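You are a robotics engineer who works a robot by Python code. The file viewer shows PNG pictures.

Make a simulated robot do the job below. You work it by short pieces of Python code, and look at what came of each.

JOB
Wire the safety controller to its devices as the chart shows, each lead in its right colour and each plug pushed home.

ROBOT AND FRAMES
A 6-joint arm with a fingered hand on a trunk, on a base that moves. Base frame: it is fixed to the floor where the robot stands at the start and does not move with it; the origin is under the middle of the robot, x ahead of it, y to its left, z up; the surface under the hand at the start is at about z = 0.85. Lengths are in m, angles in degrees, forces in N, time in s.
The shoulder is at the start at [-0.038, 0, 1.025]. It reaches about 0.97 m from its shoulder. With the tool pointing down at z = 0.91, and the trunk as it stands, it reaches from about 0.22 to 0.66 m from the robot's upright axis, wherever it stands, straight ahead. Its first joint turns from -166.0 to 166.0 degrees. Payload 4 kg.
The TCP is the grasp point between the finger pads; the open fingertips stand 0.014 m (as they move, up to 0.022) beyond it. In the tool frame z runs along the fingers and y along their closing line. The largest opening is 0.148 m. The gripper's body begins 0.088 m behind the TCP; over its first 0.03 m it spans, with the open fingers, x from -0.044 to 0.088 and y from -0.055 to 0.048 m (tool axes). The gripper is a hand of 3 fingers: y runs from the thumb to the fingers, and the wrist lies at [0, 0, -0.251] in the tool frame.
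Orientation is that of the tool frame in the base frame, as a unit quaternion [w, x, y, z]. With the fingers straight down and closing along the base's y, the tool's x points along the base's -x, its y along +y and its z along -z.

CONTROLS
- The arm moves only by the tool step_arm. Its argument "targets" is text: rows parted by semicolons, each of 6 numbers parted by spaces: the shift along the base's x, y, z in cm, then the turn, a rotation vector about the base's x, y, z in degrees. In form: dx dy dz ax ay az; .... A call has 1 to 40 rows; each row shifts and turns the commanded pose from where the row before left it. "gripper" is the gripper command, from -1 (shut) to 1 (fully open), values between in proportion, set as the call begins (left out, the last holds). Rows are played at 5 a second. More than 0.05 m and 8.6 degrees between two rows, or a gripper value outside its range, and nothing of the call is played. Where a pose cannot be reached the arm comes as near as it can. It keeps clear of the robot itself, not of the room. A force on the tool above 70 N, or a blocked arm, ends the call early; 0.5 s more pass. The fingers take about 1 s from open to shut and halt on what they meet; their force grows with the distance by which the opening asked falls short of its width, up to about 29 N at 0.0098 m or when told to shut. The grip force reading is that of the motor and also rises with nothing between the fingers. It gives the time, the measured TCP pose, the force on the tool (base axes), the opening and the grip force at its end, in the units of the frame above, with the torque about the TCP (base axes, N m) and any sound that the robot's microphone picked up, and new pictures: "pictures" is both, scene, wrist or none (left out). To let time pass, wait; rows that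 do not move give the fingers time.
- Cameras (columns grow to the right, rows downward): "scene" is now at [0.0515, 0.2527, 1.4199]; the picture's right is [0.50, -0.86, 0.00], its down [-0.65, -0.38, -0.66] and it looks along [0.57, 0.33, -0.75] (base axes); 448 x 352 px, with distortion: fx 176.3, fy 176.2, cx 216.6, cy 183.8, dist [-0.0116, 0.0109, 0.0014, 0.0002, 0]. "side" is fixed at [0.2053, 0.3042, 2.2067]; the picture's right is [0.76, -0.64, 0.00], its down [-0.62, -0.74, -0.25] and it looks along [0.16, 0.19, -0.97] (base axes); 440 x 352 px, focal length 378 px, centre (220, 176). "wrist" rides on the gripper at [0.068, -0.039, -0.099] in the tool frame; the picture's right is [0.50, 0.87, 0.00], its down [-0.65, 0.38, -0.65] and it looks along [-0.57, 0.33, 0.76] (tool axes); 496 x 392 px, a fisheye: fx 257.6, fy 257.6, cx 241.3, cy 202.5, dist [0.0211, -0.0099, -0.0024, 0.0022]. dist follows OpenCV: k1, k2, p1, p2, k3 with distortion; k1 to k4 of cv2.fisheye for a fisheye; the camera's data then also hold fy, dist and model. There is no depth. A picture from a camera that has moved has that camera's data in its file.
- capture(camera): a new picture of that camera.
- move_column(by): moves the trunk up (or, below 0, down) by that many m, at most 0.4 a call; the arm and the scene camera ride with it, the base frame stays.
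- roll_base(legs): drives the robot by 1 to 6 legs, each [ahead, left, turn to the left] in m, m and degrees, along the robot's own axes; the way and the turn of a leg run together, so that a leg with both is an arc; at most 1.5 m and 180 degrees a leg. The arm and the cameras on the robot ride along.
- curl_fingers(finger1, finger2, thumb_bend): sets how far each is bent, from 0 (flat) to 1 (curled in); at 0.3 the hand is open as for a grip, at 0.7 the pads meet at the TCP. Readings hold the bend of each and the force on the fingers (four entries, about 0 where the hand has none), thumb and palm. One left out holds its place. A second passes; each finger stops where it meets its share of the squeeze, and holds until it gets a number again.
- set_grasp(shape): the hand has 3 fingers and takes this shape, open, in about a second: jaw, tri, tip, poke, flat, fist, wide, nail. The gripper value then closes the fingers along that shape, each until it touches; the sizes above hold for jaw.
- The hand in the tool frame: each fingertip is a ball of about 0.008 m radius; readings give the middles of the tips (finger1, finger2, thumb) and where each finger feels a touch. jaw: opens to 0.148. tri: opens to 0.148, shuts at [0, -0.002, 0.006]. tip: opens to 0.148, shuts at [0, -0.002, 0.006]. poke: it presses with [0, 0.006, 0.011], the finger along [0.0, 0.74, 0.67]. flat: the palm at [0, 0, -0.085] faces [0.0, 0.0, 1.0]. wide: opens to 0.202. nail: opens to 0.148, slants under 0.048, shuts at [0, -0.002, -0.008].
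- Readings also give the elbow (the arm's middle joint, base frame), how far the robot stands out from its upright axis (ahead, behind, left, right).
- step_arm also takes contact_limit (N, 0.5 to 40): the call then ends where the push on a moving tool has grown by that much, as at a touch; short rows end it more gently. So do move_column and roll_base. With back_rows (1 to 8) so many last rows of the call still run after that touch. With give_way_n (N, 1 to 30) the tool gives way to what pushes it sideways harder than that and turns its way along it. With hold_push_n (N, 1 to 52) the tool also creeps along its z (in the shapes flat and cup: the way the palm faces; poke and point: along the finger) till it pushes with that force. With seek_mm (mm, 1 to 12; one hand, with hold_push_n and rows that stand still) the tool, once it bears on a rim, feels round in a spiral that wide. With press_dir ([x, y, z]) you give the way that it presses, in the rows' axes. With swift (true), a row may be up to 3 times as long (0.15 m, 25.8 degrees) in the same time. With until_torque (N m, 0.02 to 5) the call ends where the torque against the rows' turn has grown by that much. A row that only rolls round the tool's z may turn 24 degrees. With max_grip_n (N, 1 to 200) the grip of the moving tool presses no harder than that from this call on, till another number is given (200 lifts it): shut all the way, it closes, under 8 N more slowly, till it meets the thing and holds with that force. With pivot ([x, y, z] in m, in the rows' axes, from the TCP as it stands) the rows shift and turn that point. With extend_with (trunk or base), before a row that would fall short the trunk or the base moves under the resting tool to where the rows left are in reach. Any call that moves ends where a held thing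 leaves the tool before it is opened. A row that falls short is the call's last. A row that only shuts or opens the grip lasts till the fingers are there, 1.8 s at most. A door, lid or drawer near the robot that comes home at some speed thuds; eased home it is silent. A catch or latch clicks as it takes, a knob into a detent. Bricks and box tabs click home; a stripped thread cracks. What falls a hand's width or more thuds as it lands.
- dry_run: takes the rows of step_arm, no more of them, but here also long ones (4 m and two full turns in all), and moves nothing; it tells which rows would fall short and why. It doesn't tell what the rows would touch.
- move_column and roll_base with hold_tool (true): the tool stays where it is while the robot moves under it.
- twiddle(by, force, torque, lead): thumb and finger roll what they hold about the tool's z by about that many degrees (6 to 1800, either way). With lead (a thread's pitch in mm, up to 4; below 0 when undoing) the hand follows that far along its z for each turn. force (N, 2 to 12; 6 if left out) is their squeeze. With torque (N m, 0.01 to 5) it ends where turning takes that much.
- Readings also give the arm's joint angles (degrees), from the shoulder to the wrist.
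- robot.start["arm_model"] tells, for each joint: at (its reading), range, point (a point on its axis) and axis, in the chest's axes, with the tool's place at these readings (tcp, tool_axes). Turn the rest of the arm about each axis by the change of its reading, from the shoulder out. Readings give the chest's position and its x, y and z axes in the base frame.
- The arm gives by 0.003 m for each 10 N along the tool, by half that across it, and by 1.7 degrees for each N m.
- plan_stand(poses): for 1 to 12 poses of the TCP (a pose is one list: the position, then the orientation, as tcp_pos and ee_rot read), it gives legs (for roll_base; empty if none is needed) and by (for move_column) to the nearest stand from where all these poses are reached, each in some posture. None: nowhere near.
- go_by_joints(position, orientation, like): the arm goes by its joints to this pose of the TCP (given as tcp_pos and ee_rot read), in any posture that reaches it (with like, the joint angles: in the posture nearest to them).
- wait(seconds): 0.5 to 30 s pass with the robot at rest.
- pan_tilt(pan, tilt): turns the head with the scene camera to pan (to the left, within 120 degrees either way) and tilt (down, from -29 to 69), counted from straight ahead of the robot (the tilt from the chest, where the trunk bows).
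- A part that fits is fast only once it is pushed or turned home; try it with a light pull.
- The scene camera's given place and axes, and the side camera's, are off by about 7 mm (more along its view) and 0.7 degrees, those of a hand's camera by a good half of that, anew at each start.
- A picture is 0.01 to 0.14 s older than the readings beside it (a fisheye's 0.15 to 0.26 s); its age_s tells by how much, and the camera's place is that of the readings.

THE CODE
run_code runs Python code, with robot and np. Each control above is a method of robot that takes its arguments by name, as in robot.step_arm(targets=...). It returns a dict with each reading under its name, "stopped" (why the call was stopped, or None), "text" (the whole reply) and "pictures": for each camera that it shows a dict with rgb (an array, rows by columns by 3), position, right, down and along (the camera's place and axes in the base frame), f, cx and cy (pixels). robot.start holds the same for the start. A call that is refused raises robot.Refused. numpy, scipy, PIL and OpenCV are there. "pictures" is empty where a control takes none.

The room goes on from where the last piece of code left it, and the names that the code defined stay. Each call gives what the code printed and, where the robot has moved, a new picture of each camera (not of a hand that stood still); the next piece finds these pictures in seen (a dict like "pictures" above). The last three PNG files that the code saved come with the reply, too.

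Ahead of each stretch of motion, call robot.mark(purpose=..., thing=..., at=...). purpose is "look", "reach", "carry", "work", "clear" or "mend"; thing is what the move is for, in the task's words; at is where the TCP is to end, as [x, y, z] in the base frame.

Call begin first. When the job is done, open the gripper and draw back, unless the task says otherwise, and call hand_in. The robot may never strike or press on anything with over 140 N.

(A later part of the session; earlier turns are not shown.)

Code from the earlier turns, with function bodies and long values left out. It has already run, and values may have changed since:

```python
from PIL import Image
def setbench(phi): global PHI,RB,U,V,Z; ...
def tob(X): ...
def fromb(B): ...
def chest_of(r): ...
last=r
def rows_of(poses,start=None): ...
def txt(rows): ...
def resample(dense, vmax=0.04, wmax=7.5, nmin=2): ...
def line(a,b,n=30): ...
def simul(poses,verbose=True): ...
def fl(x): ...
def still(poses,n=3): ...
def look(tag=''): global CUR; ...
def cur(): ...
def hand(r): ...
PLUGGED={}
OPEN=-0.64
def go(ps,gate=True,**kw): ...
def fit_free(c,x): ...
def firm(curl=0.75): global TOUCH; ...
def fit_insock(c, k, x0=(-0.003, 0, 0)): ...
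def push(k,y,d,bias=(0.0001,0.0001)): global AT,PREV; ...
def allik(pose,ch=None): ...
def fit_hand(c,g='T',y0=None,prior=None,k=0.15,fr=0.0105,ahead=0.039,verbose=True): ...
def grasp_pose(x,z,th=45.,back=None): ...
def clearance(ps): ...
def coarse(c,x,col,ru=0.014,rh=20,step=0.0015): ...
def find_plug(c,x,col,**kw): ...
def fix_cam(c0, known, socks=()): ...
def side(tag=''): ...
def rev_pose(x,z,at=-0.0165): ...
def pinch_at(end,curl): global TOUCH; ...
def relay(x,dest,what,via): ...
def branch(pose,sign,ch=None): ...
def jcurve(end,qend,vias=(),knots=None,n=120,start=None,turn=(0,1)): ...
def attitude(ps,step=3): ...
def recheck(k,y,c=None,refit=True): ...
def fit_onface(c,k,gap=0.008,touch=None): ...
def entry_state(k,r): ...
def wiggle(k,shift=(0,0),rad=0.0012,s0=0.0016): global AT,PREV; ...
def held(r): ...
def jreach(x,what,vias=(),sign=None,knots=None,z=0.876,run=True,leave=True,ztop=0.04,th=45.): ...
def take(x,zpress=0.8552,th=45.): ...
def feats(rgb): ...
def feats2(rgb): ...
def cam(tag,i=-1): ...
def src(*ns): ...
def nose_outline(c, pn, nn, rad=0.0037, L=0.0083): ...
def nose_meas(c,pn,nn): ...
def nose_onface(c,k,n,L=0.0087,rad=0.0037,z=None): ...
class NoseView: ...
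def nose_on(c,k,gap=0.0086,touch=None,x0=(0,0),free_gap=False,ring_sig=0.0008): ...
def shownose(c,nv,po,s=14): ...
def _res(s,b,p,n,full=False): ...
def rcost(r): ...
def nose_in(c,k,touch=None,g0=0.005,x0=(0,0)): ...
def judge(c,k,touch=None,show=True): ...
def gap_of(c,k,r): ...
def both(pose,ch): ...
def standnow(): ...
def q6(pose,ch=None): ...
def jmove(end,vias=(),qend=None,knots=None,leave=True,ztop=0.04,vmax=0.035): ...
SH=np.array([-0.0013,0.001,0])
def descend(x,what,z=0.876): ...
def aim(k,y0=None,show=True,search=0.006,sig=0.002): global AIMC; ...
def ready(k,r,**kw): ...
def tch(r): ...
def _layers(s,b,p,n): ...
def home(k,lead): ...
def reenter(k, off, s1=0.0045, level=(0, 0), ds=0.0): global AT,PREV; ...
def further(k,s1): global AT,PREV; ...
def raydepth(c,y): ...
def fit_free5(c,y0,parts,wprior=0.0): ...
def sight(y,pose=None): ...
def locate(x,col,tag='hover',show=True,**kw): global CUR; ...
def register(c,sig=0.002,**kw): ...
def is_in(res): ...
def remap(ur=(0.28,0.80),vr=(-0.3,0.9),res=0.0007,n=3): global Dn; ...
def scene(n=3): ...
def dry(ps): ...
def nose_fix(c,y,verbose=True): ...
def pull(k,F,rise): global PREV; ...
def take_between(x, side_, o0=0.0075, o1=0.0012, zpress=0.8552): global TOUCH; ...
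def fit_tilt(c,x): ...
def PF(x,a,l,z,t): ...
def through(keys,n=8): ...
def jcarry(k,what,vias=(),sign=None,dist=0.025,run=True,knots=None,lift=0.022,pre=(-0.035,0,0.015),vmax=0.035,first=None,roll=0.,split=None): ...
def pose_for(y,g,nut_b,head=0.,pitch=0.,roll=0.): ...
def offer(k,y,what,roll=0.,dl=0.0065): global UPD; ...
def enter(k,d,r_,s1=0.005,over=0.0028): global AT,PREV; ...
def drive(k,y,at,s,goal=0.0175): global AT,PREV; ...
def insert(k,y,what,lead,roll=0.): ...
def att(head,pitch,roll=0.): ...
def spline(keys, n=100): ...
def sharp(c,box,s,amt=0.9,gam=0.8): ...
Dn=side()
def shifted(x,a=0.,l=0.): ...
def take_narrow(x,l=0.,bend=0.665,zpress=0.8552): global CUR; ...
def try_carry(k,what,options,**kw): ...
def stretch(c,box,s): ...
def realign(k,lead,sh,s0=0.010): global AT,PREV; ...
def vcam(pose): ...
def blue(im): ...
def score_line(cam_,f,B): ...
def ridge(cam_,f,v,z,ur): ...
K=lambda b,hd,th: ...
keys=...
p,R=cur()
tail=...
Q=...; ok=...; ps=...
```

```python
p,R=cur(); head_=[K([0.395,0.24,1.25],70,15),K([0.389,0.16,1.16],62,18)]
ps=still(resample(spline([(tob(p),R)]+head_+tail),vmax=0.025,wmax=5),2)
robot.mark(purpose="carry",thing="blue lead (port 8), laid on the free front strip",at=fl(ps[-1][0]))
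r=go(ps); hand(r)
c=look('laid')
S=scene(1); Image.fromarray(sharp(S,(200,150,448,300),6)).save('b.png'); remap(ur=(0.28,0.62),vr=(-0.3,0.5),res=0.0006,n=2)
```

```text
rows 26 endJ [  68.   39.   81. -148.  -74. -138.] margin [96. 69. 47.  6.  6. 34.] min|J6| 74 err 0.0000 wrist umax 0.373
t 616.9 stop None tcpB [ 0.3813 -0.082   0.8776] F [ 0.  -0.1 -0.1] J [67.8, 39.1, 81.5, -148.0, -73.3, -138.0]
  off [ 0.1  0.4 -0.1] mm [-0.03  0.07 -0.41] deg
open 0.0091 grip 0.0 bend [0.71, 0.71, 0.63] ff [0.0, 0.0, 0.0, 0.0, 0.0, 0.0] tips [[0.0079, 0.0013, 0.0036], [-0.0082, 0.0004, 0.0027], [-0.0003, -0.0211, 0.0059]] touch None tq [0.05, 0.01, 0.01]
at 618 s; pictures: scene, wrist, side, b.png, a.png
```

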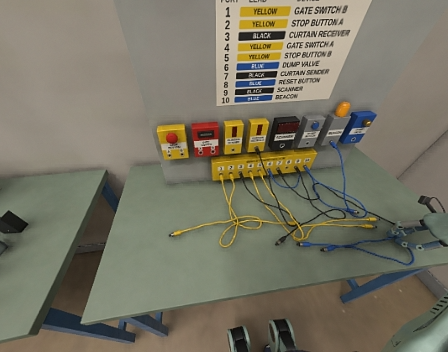

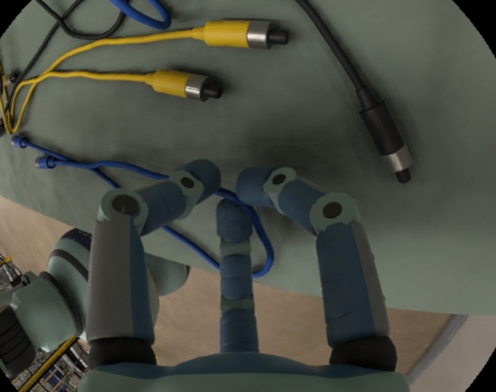

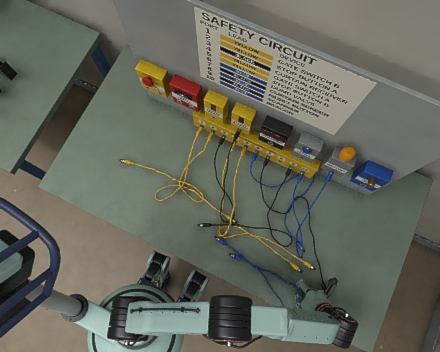

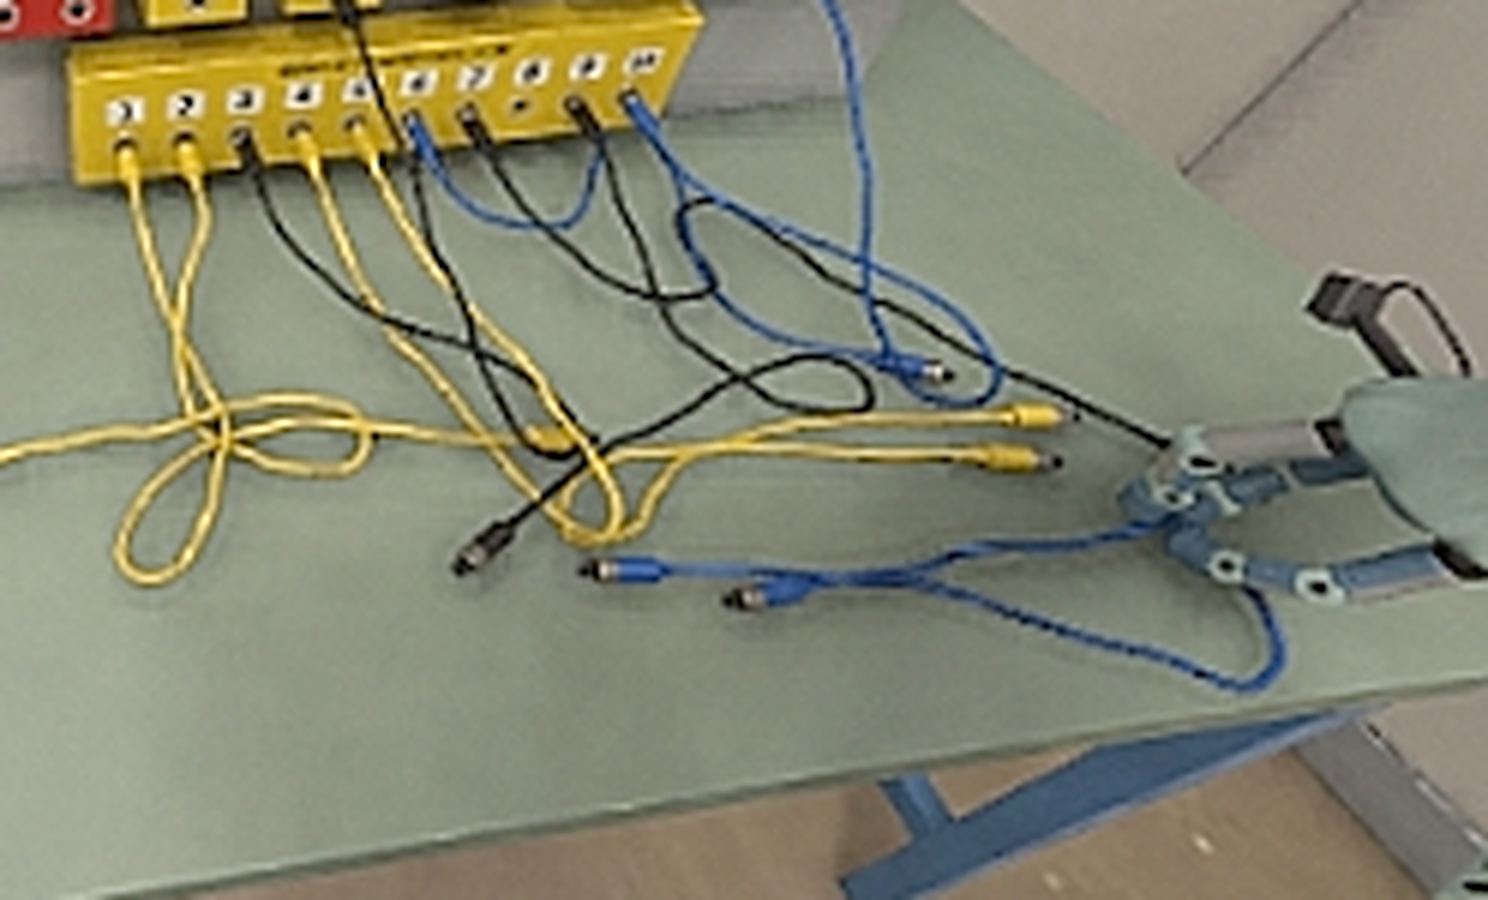

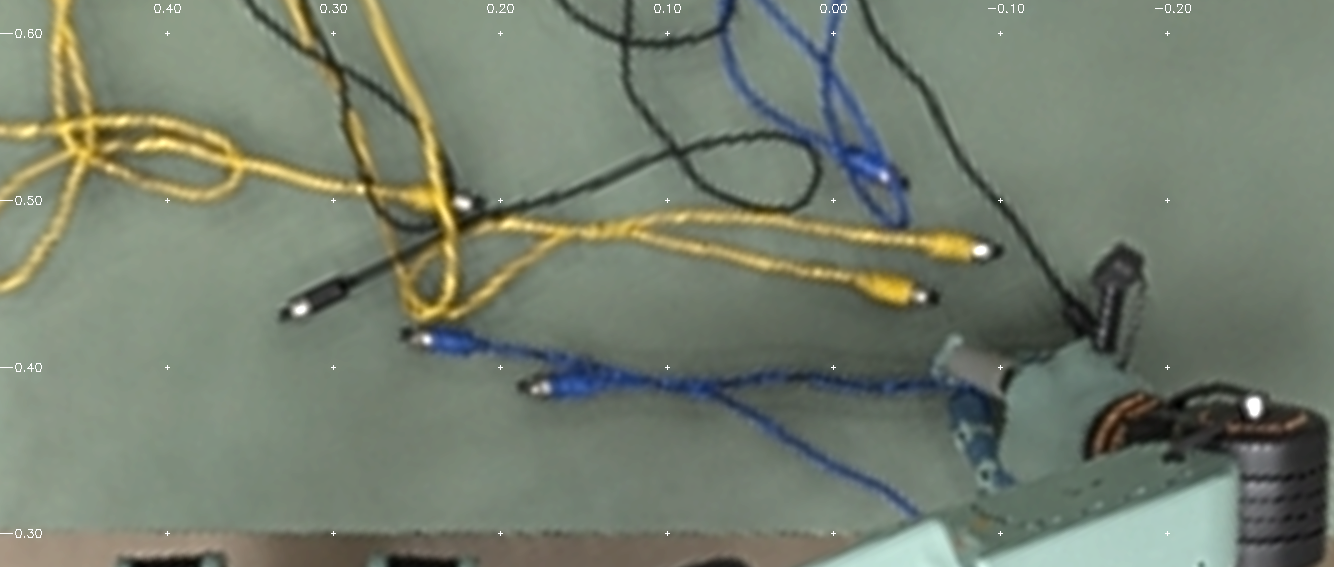

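```python
remap(ur=(0.40,0.78),vr=(0.15,0.8),res=0.0005,n=3)
x0,e=find_plug(Dn,[0.53,0.655,100],'y',ru=0.03,rh=25); x0=x0+SH; print(x0,e)
def jreach2(x,vias,sign,first=(0,0,0.035),knots=None,z=0.876,th=45.,hold=2):
    p,R=cur(); end=grasp_pose(x,z,th); above=(end[0]+Z*0.022,end[1]); qa=branch(above,sign); e=tob(above[0]); s1=(p+fromb(first),R)
    dn=line((p,R),s1,8)+jcurve(above,qa,list(vias)+[e+[0,0,0.025]],knots=knots,start=s1)[1:]+line(above,end,6)[1:]
    ps=[(p,R)]*hold+still(resample(dn,vmax=0.038,wmax=7.5),4); clearance(ps); attitude(ps,4); simul(ps); return ps
ps=jreach2(x0,[[0.42,0.0,0.97],[0.48,0.25,1.0],[0.52,0.5,0.97]],-1); dry(ps)
```

```text
[  0.5242   0.6679 100.8993] 0.02267063064439717
  clearance palm, wrist, camera, thumb [0.152 0.134 0.121 0.219] lowest tcp 0.877
  head/pitch/roll [(54, -19, 0), (54, -20, -2), (58, -17, -4), (67, -13, -5), (81, -8, -5), (94, -3, -3), (100, 0, 0), (100, 0, 0)]
rows 30 endJ [ -13.   24.  107. -123.  -54. -130.] margin [96. 79. 29. 16. 39. 34.] min|J6| 54 err 0.0000 wrist umax 0.561
  DRY: every row is in reach
at 618 s; pictures: scene, wrist, side, a.png
```

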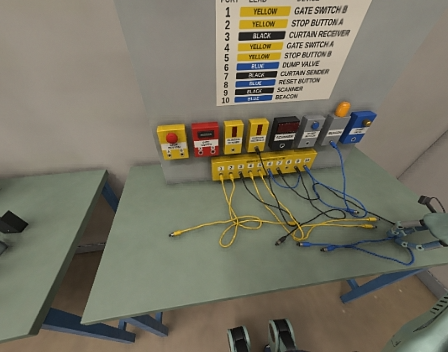

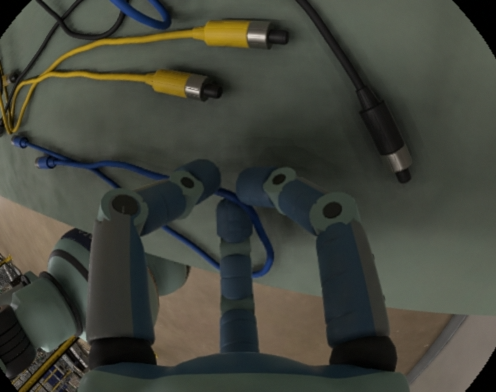

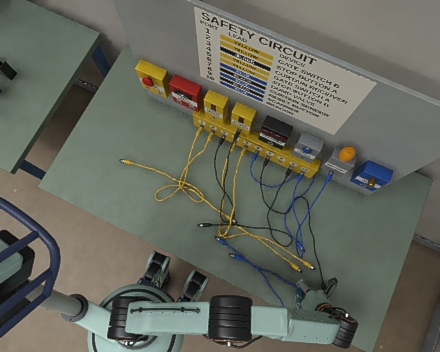

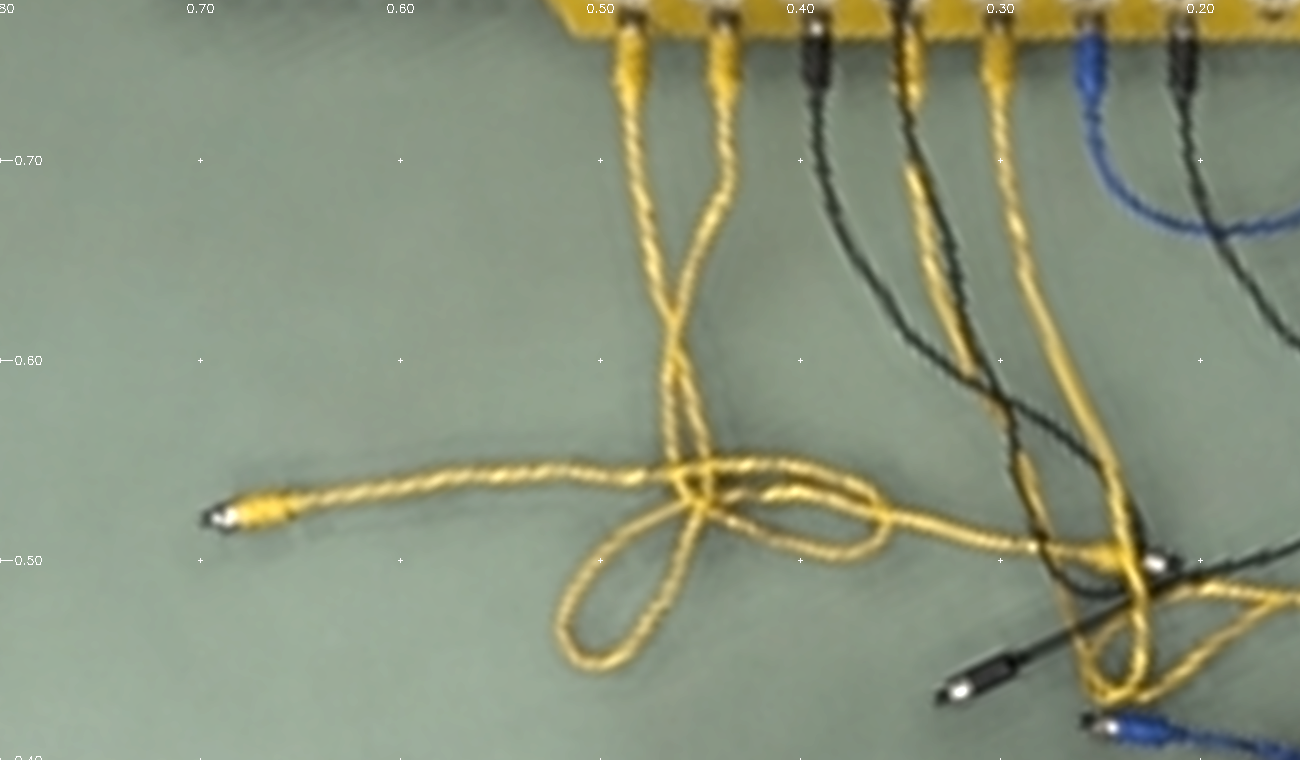

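```python
PS=ps; robot.mark(purpose="reach",thing="yellow lead (port 2)",at=fl(grasp_pose(x0,0.857)[0]))
r=go(PS[:6],gripper=OPEN); print([tob(a[0]).round(3) for a in PS[:7]])
```

```text
rows 6 endJ [  64.   24.   91. -146.  -74. -135.] margin [96. 79. 56. 16. 39. 34.] min|J6| 73 err 0.0000 wrist umax 0.345
t 620.1 stop None tcpB [ 0.4161 -0.0129  0.9656] F [-0.4 -0.6  0.4] J [63.7, 24.0, 90.8, -146.4, -74.2, -135.0]
  off [ 0.6 -0.7 -0.2] mm [-0.52  0.33  0.2 ] deg
[array([ 0.381, -0.082,  0.877]), array([ 0.381, -0.082,  0.877]), array([ 0.381, -0.082,  0.894]), array([ 0.389, -0.069,  0.924]), array([ 0.402, -0.042,  0.947]), array([ 0.416, -0.012,  0.966]), array([0.427, 0.022, 0.975])]
at 620 s; pictures: scene, wrist, side
```

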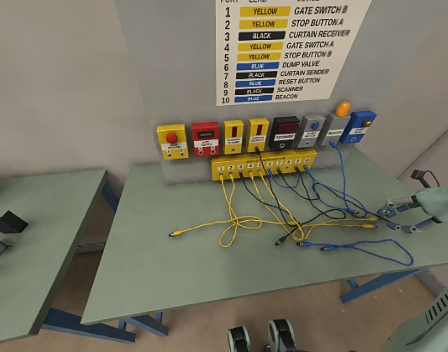

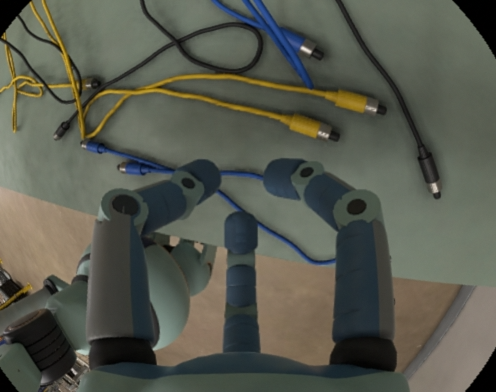

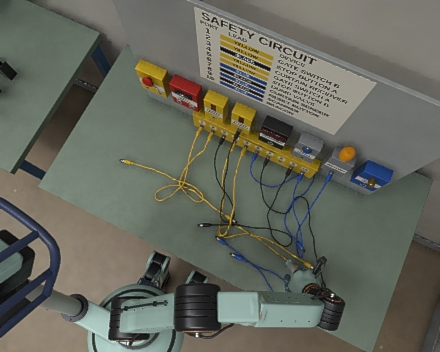

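```python
c=look('mid0'); 
r=go(PS[6:11]+[PS[10]]); cM=look('mid1'); Image.fromarray(sharp(cM,(120,0,480,200),4)).save('b.png')
r=go(PS[11:]); x=locate(x0,'y',ru=.009,rh=12)
```

```text
rows 6 endJ [  49.    6.  111. -140.  -69. -133.] margin [103.  90.  36.  19.  42.  37.] min|J6| 69 err 0.0000 wrist umax 0.392
t 625.5 stop None tcpB [0.4658 0.1686 0.9973] F [-0.   0.2  0.3] J [48.5, 6.5, 110.7, -139.8, -69.2, -133.2]
  off [2.2 1.2 0.8] mm [ 0.22 -0.23  0.  ] deg
rows 19 endJ [ -13.   24.  107. -123.  -54. -130.] margin [119.  85.  29.  25.  47.  39.] min|J6| 54 err 0.0000 wrist umax 0.561
t 630.7 stop None tcpB [0.5287 0.65   0.887 ] F [0.8 0.2 0.6] J [-13.0, 23.9, 107.2, -123.1, -53.6, -129.9]
  off [ 1.2 -0.7 -0. ] mm [-0.22 -0.12 -0.15] deg
  plug [  0.5263   0.6715 101.3167] e 0.027 dz 0.3 tips rel [[-45.9, -16.2, 17.3], [-46.2, 21.0, 17.5]]
at 631 s; pictures: scene, wrist, side, b.png, a.png
```

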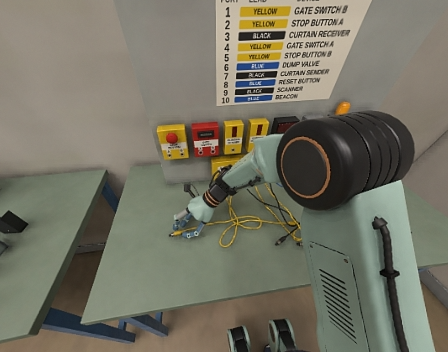

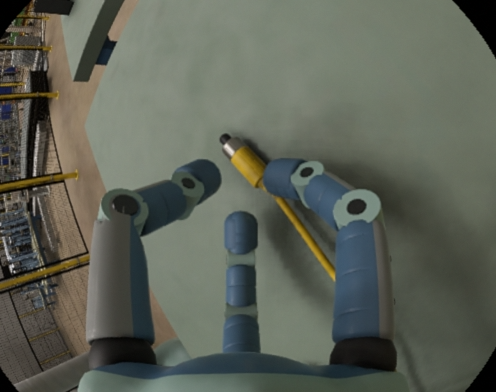

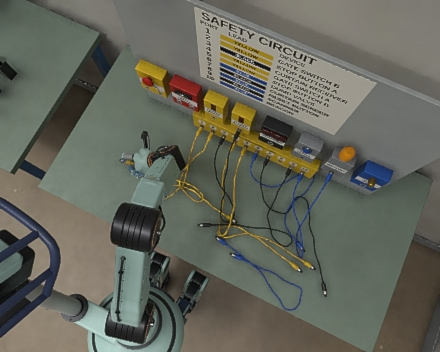

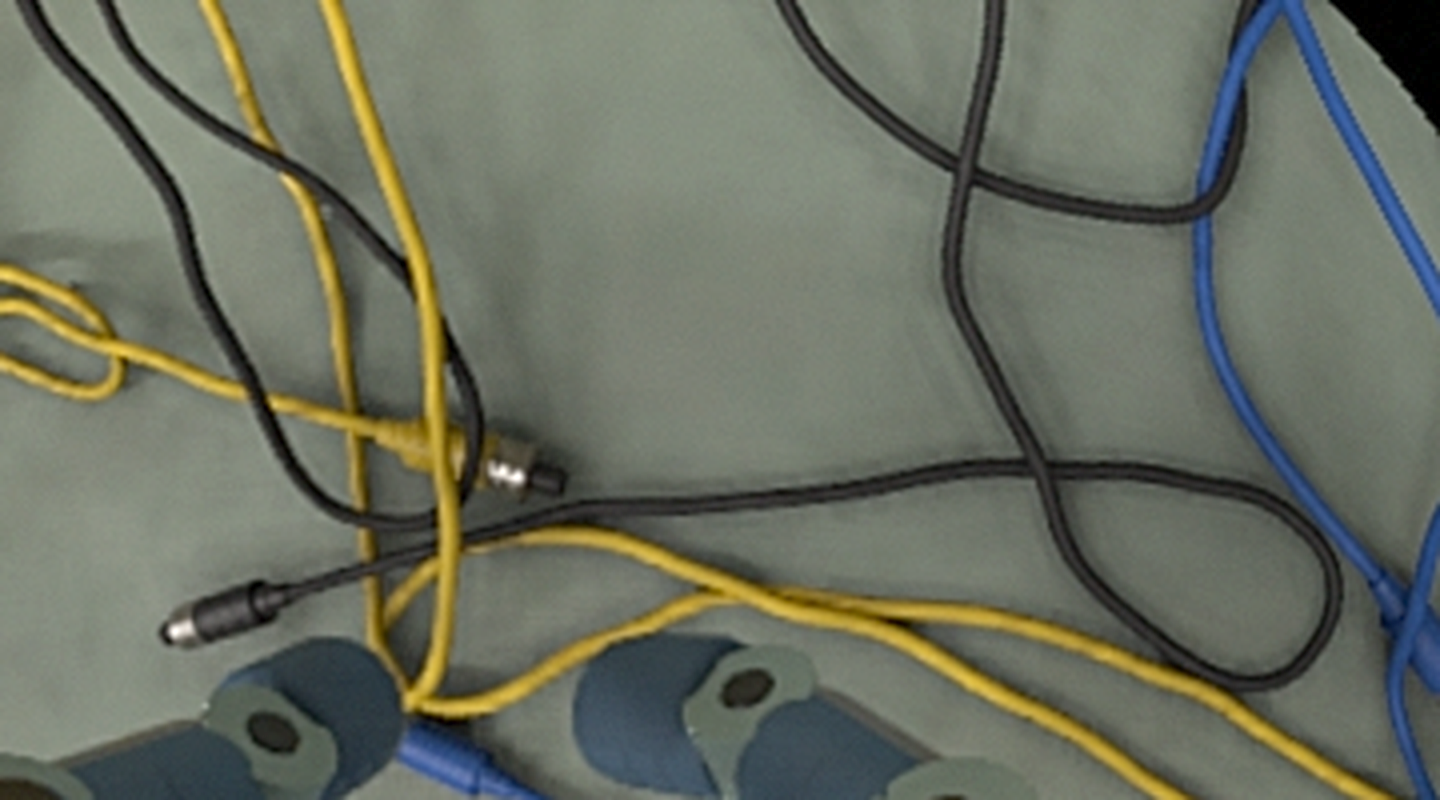

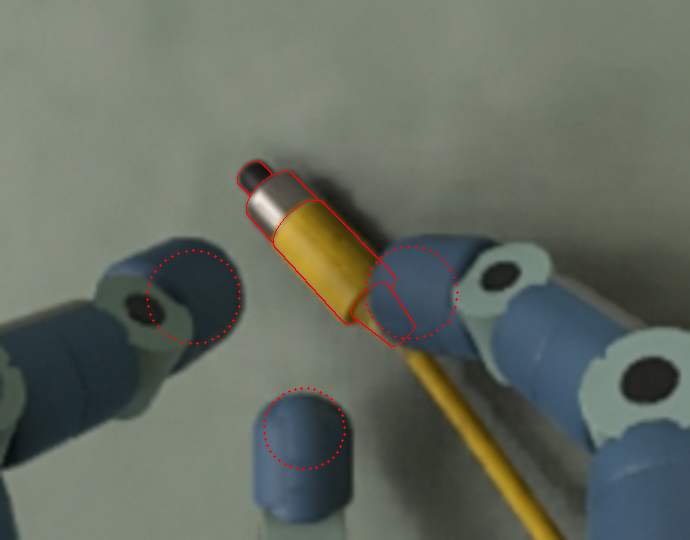

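```python
r=take(x); print(held(r))
ps=jcarry('stopA','yellow lead (port 2)',vias=[[0.545,0.665,0.94],[0.60,0.67,1.02]],sign=-1,run=False,roll=-25.); dry(ps)
```

```text
t 632.4 stop None tcpB [0.5308 0.6534 0.8682] F [ 0.1 -0.   6.8] J [-13.2, 26.7, 106.2, -122.2, -53.1, -131.5]
  off [ 1.1 -0.8  2. ] mm [ 0.02  0.25 -0.01] deg
  pressed [2.7, 3.2] stop None
open 0.012 grip 3.5 bend [0.69, 0.7, 0.63] ff [3.5, 3.6, 0.0, 0.1, 0.1, 0.1] tips [[0.0095, 0.0045, 0.0044], [-0.0101, 0.0042, 0.0035], [-0.0003, -0.0211, 0.0059]] touch [[0.0036, 0.0049, 0.0065], [-0.0036, 0.0045, 0.0059], None] tq [0.0, 0.05, 0.03]
open 0.0085 grip 8.4 bend [0.71, 0.71, 0.63] ff [8.3, 8.4, 0.0, 0.0, 0.1, 0.1] tips [[0.0093, -0.0004, 0.0033], [-0.0091, 0.0003, 0.0034], [-0.0003, -0.0211, 0.0059]] touch [[0.0038, 0.0011, 0.005], [-0.0042, 0.0003, 0.0041], None] tq [0.04, -0.01, -0.04]
True
  clearance palm, wrist, camera, thumb [0.093 0.129 0.088 0.046] lowest tcp 0.881
  head/pitch/roll [(101, 0, 0), (86, -3, -7), (69, -3, -16), (51, -2, -22), (33, 0, -25), (15, 1, -25), (0, 0, -25), (0, 0, -25)]
rows 23 endJ [ -46.   25.   82.  -65.   61. -115.] margin [118.  88.  25.  41.  54.  42.] min|J6| 1 err 0.0000 wrist umax 0.566
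  DRY: every row is in reach
at 635 s; pictures: scene, wrist, side
```

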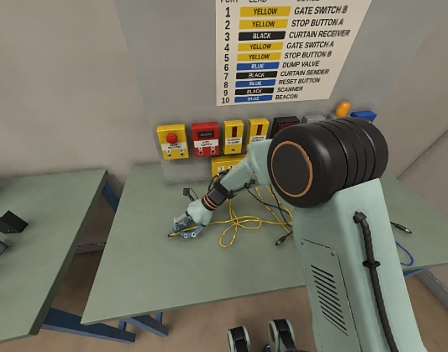

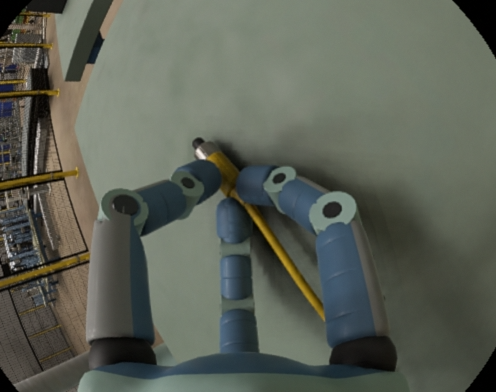

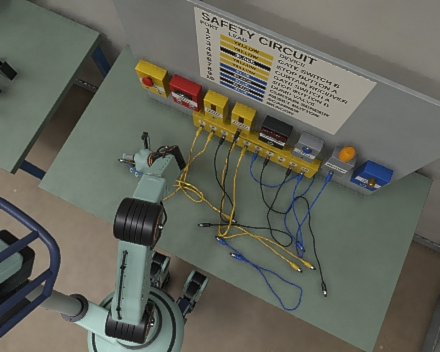

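```python
what='yellow lead (port 2) to stop button A'
r=jcarry('stopA',what,vias=[[0.545,0.665,0.94],[0.60,0.67,1.02]],sign=-1,roll=-25.,vmax=0.028)
y,r=ready('stopA',r)
S=scene(1); Image.fromarray(sharp(S,(130,100,350,270),6)).save('b.png')
```

```text
clearance palm, wrist, camera, thumb [0.093 0.129 0.088 0.046] lowest tcp 0.878
  head/pitch/roll [(101, 0, 0), (87, -3, -7), (69, -4, -16), (52, -2, -22), (33, 0, -25), (15, 1, -25), (0, 0, -25), (0, 0, -25)]
rows 23 endJ [ -46.   25.   82.  -65.   61. -115.] margin [118.  88.  25.  41.  54.  42.] min|J6| 1 err 0.0000 wrist umax 0.566
t 639.6 stop None tcpB [0.6795 0.6783 1.0446] F [ 0.6 -0.7 -0.4] J [-45.7, 25.1, 82.4, -65.1, 60.5, -114.7]
  off [ 0.9  1.1 -0.4] mm [-0.23  0.02  0.26] deg
open 0.0086 grip 7.8 bend [0.71, 0.71, 0.63] ff [8.0, 7.9, 0.0, 0.0, 0.3, 0.0] tips [[0.0093, -0.0004, 0.0033], [-0.0074, 0.001, 0.0027], [-0.0003, -0.0211, 0.0059]] touch [[0.0043, 0.0006, 0.0048], [-0.0029, 0.0013, 0.0047], [0.0004, -0.0162, 0.0118]] tq [0.01, 0.02, 0.01]
  panel shift [-0.3  0.3 -0.8] {'stopA': 0.3, 'stopB': 0.3}
  in hand: nut [42.9  2.7 -3.9] yaw,pitch [3.8 2.2] ahead of touch 40.2 axis off touch [ 0.7 -1.4] tip [51.3  3.3 -3.6] e 0.024
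  nose off px [-0.55 -0.01 -0.07] -> mm side, along [0.23 0.3 ] n 21 res 0.14
  y [43.2  2.9 -3.8] [4.1 2.4] tip-socket [-27.5   6.9   3.7] dir [0.996 0.089 0.005] nut-tips [41.3  3.8 -1.4]
at 641 s; pictures: scene, wrist, side, a.png, b.png
```

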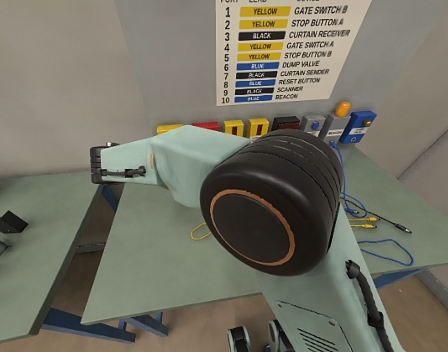

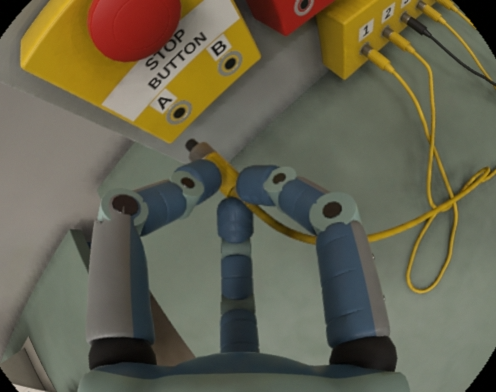

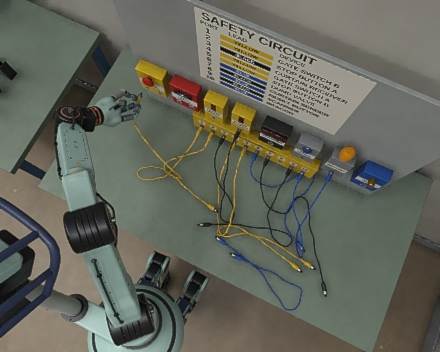

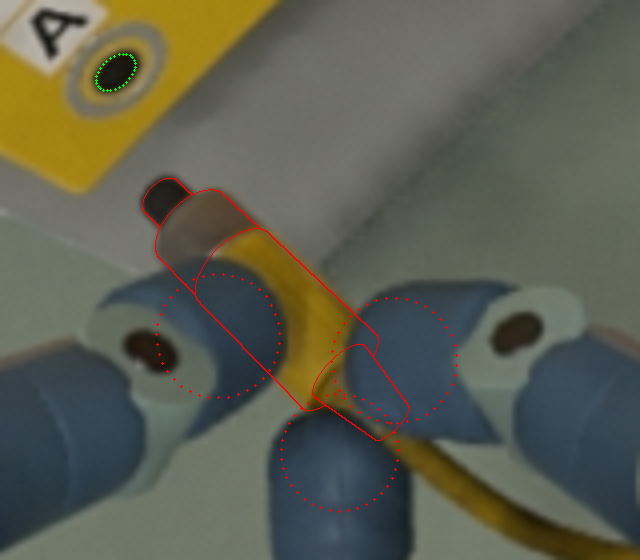

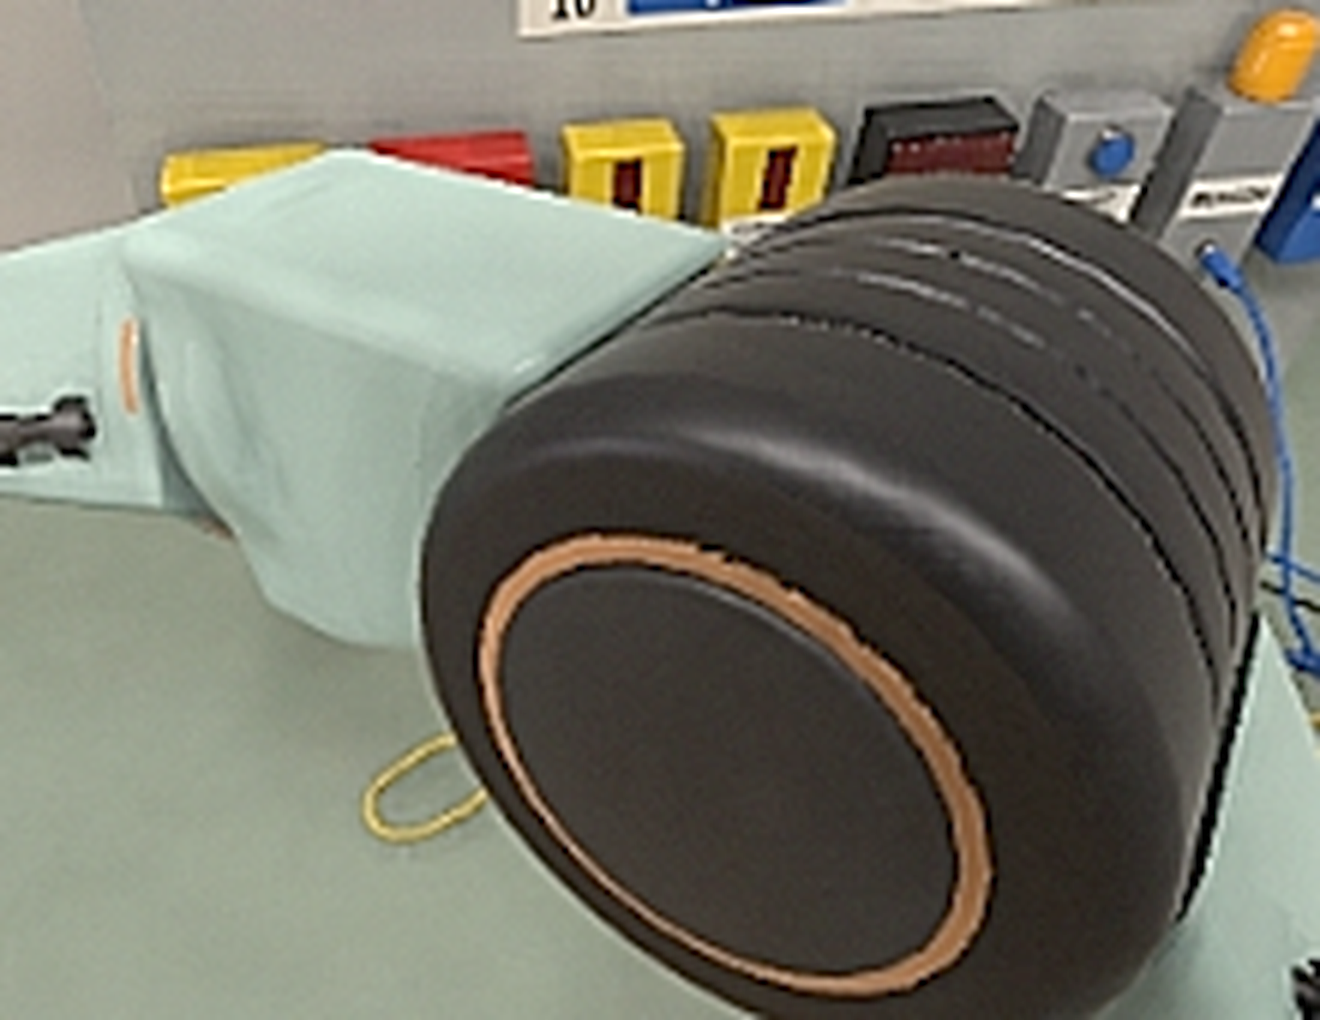

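```python
ok,res=insert('stopA',y,what,'yA',roll=-25.); print(ok,res,PLUGGED)
```

```text
rows 9 endJ [ -44.   30.   73.  -62.   65. -117.] margin [118.  88.  66.  99.  50.  55.] min|J6| 61 err 0.0000 wrist umax 0.532
t 642.9 stop None tcpB [0.7019 0.6735 1.0478] F [-0.  -0.5 -0.8] J [-44.3, 29.6, 73.6, -62.5, 64.9, -116.7]
  off [ 0.8 -2.   0.7] mm [ 0.1  -0.23  0.07] deg
  F [-0.1 -0.2 -0.4]
  panel shift [-0.1  1.2 -0.5] {'stopB': 0.4, 'stopA': 0.7}
  tip-socket [-3.6 -1.6  5.4] off the sight line: by the earlier fit [-1.05  0.68] seen now [-0.75 -0.22] ring [-0.2 -0.3] cost 0.240
t 645.2 stop None tcpB [0.7089 0.6756 1.044 ] F [-4.4 -0.3 -0.9] J [-43.9, 31.0, 71.8, -62.2, 64.8, -117.5]
  off [-1.2 -1.6  0.5] mm [ 0.04  0.19 -0.01] deg
  force [-4.4  0.1 -0.9] [8.9, 10.2]
  on rim: ring [-1.3 -0. ] nose off [0.34 1.4 ] cost 0.419 | in hole: gap 6.2 cost 0.290
t 646.7 stop None tcpB [0.7185 0.6772 1.0473] F [-10.5  -0.5  -0.2] J [-43.4, 32.5, 68.4, -61.2, 65.4, -119.7]
  off [-4.1 -1.4  1. ] mm [ 0.03  0.23 -0.2 ] deg
  push 10.5 N snap [10.3, 10.9, 0.1, 0.1, 0.0, 0.0]
t 648.1 stop None tcpB [0.7134 0.6743 1.0429] F [2.9 0.1 0.5] J [-43.6, 31.4, 71.0, -62.2, 64.7, -117.9]
  off [ 0.6 -2.4  0.3] mm [ 0.22 -0.07 -0.12] deg
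  pull 2.2 N None
  HOME
True (array([0.0003, 0.0014]), np.float64(0.006194188076971921), 0.4185093320652597, 0.2897062924227962, np.float64(4.35787695204403)) {'p4': 'yC', 'p5': 'yD', 'p1': 'yB', 'p6': 'bC', 'p7': 'kC', 'p3': 'kA', 'p2': 'yA', 'recv': 'kA', 'p9': 'kB', 'p10': 'bB', 'beacon': 'bB', 'stopA': 'yA'}
at 648 s; pictures: scene, wrist, side, c.png, a.png
```

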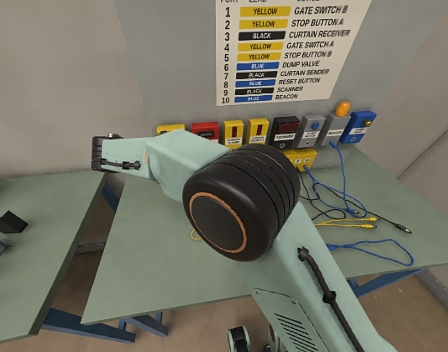

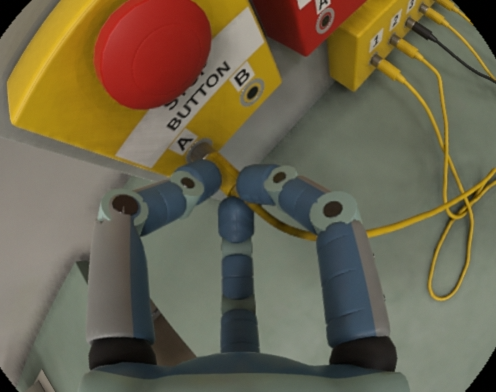

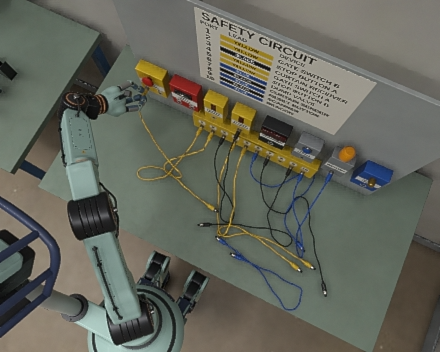

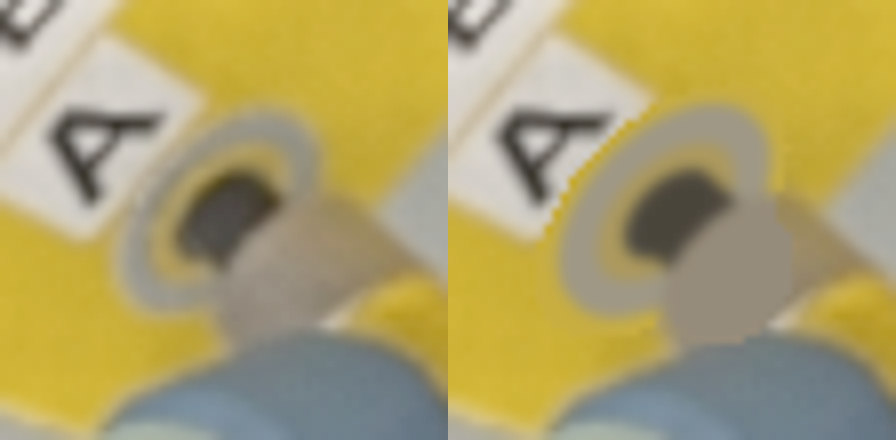

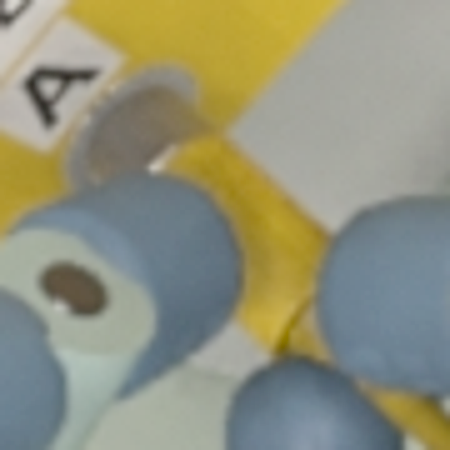

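```python
remap(ur=(0.34,0.78),vr=(0.1,0.8),res=0.0005,n=5)
c=look('after stopA'); Image.fromarray(sharp(c,(330,0,496,320),4)).save('b.png')
```

```text
at 648 s; pictures: a.png, b.png
```

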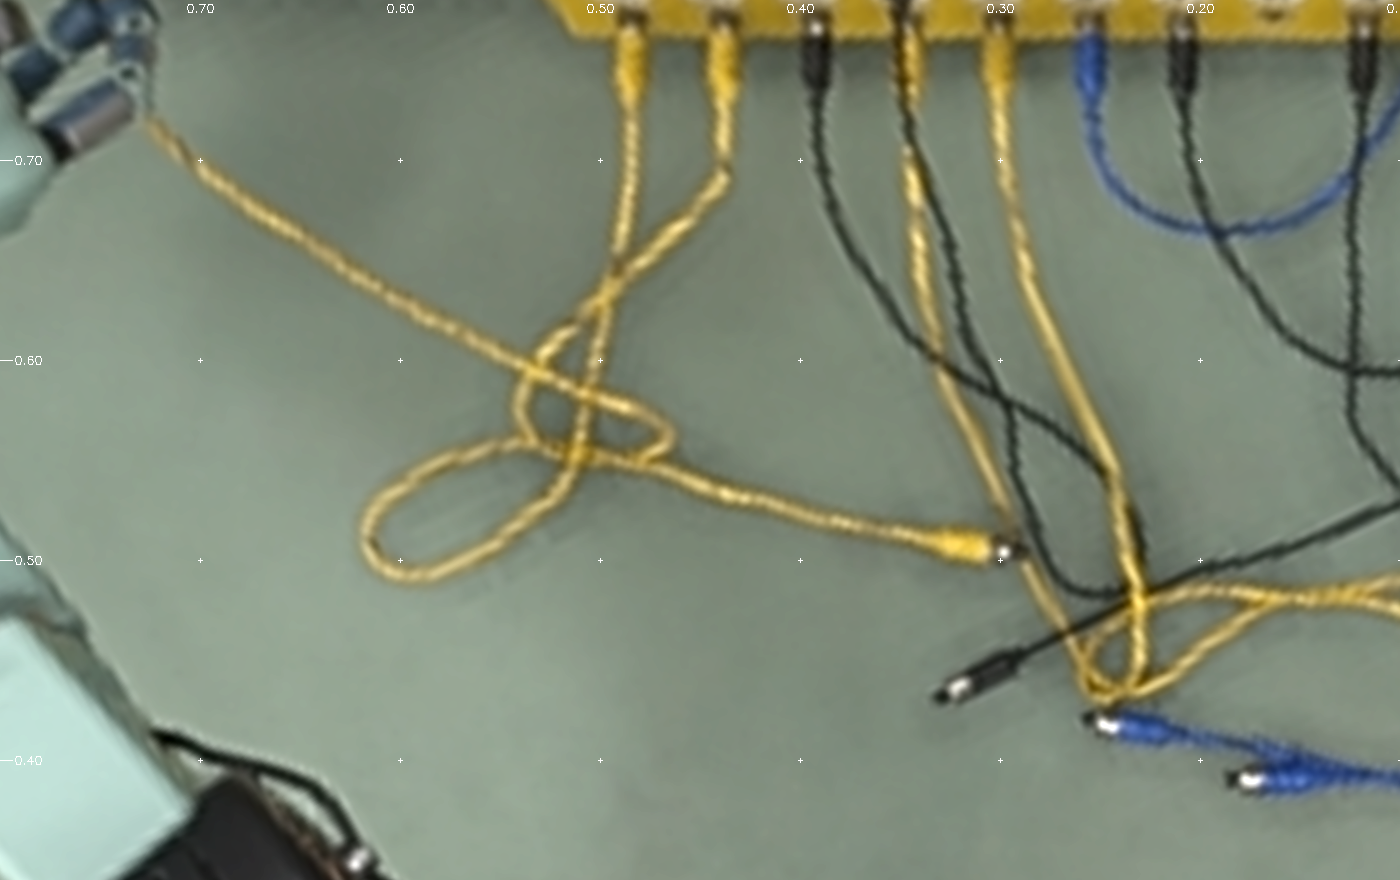

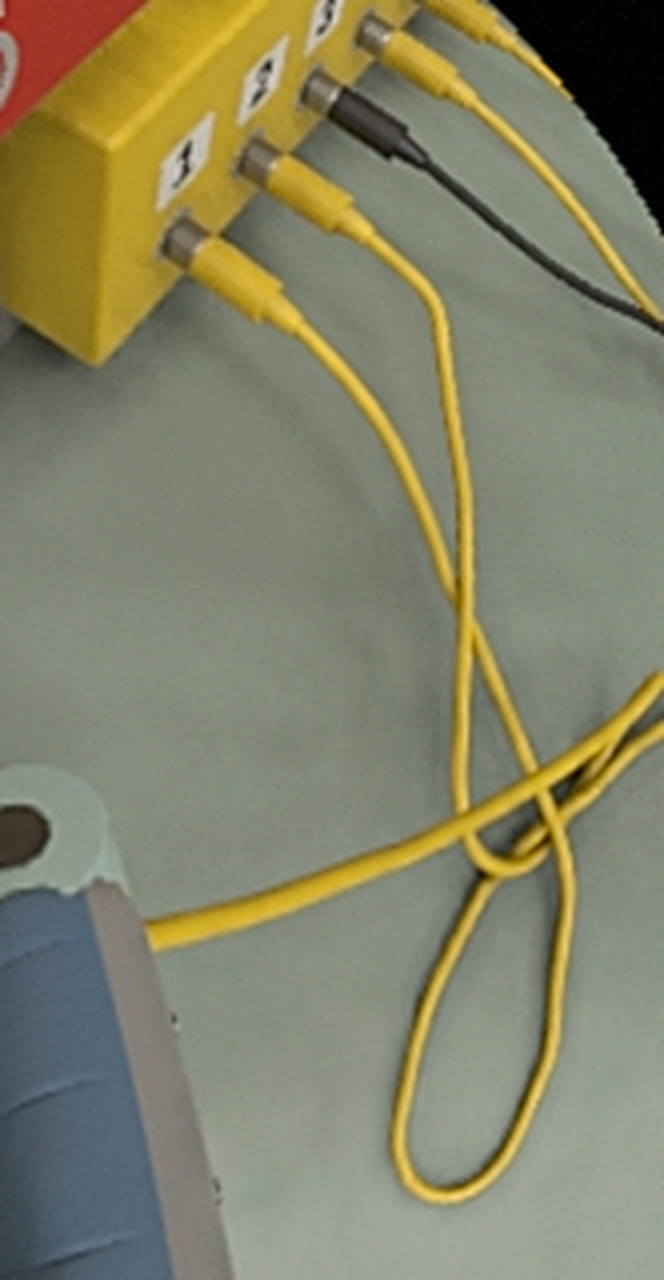

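```python
x0,e=find_plug(Dn,[0.507,0.318,-100],'y',ru=0.012,rh=16); x0=x0+SH; print(x0,e)
ch=chest_of(last); print(both(grasp_pose(x0,0.876),ch))
vias=[[0.58,0.60,1.07],[0.53,0.44,1.0]]
ps=jreach(x0,'yellow lead (port 1)',vias,sign=-1,run=False)
if dry(ps):
    r=jreach(x0,'yellow lead (port 1)',vias,sign=-1); x=locate(x0,'y',ru=.009,rh=12)
```

```text
[  0.5066   0.3194 -98.3151] 0.02752971139162619
[-18, 22, 110, -46, 69, -34] | [134, -69, 146] 
  clearance palm, wrist, camera, thumb [0.056 0.153 0.055 0.012] lowest tcp 0.887
  head/pitch/roll [(-4, 0, -25), (-12, -1, -15), (-36, -3, -7), (-64, -3, -3), (-93, 0, 0), (-98, 0, 0)]
rows 23 endJ [-18.  22. 110. -46.  69. -34.] margin [115.  87.  34. 102.  44.  54.] min|J6| 65 err 0.0000 wrist umax 0.543
  DRY: every row is in reach
  clearance palm, wrist, camera, thumb [0.056 0.153 0.055 0.012] lowest tcp 0.887
  head/pitch/roll [(-4, 0, -25), (-12, -1, -15), (-36, -3, -7), (-64, -3, -3), (-93, 0, 0), (-98, 0, 0)]
rows 23 endJ [-18.  22. 110. -46.  69. -34.] margin [115.  87.  34. 102.  44.  54.] min|J6| 65 err 0.0000 wrist umax 0.543
t 652.7 stop None tcpB [0.5096 0.3352 0.8872] F [ 0.6 -0.7 -0.4] J [-17.9, 22.4, 110.6, -46.2, 69.1, -33.5]
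  off [ 0.4 -1.6  0.2] mm [ 0.13 -0.32 -0.11] deg
  plug [  0.5101   0.3179 -98.6047] e 0.024 dz -0.0 tips rel [[-43.2, -20.9, 18.0], [-42.7, 17.0, 18.7]]
at 653 s; pictures: scene, wrist, side, a.png
```

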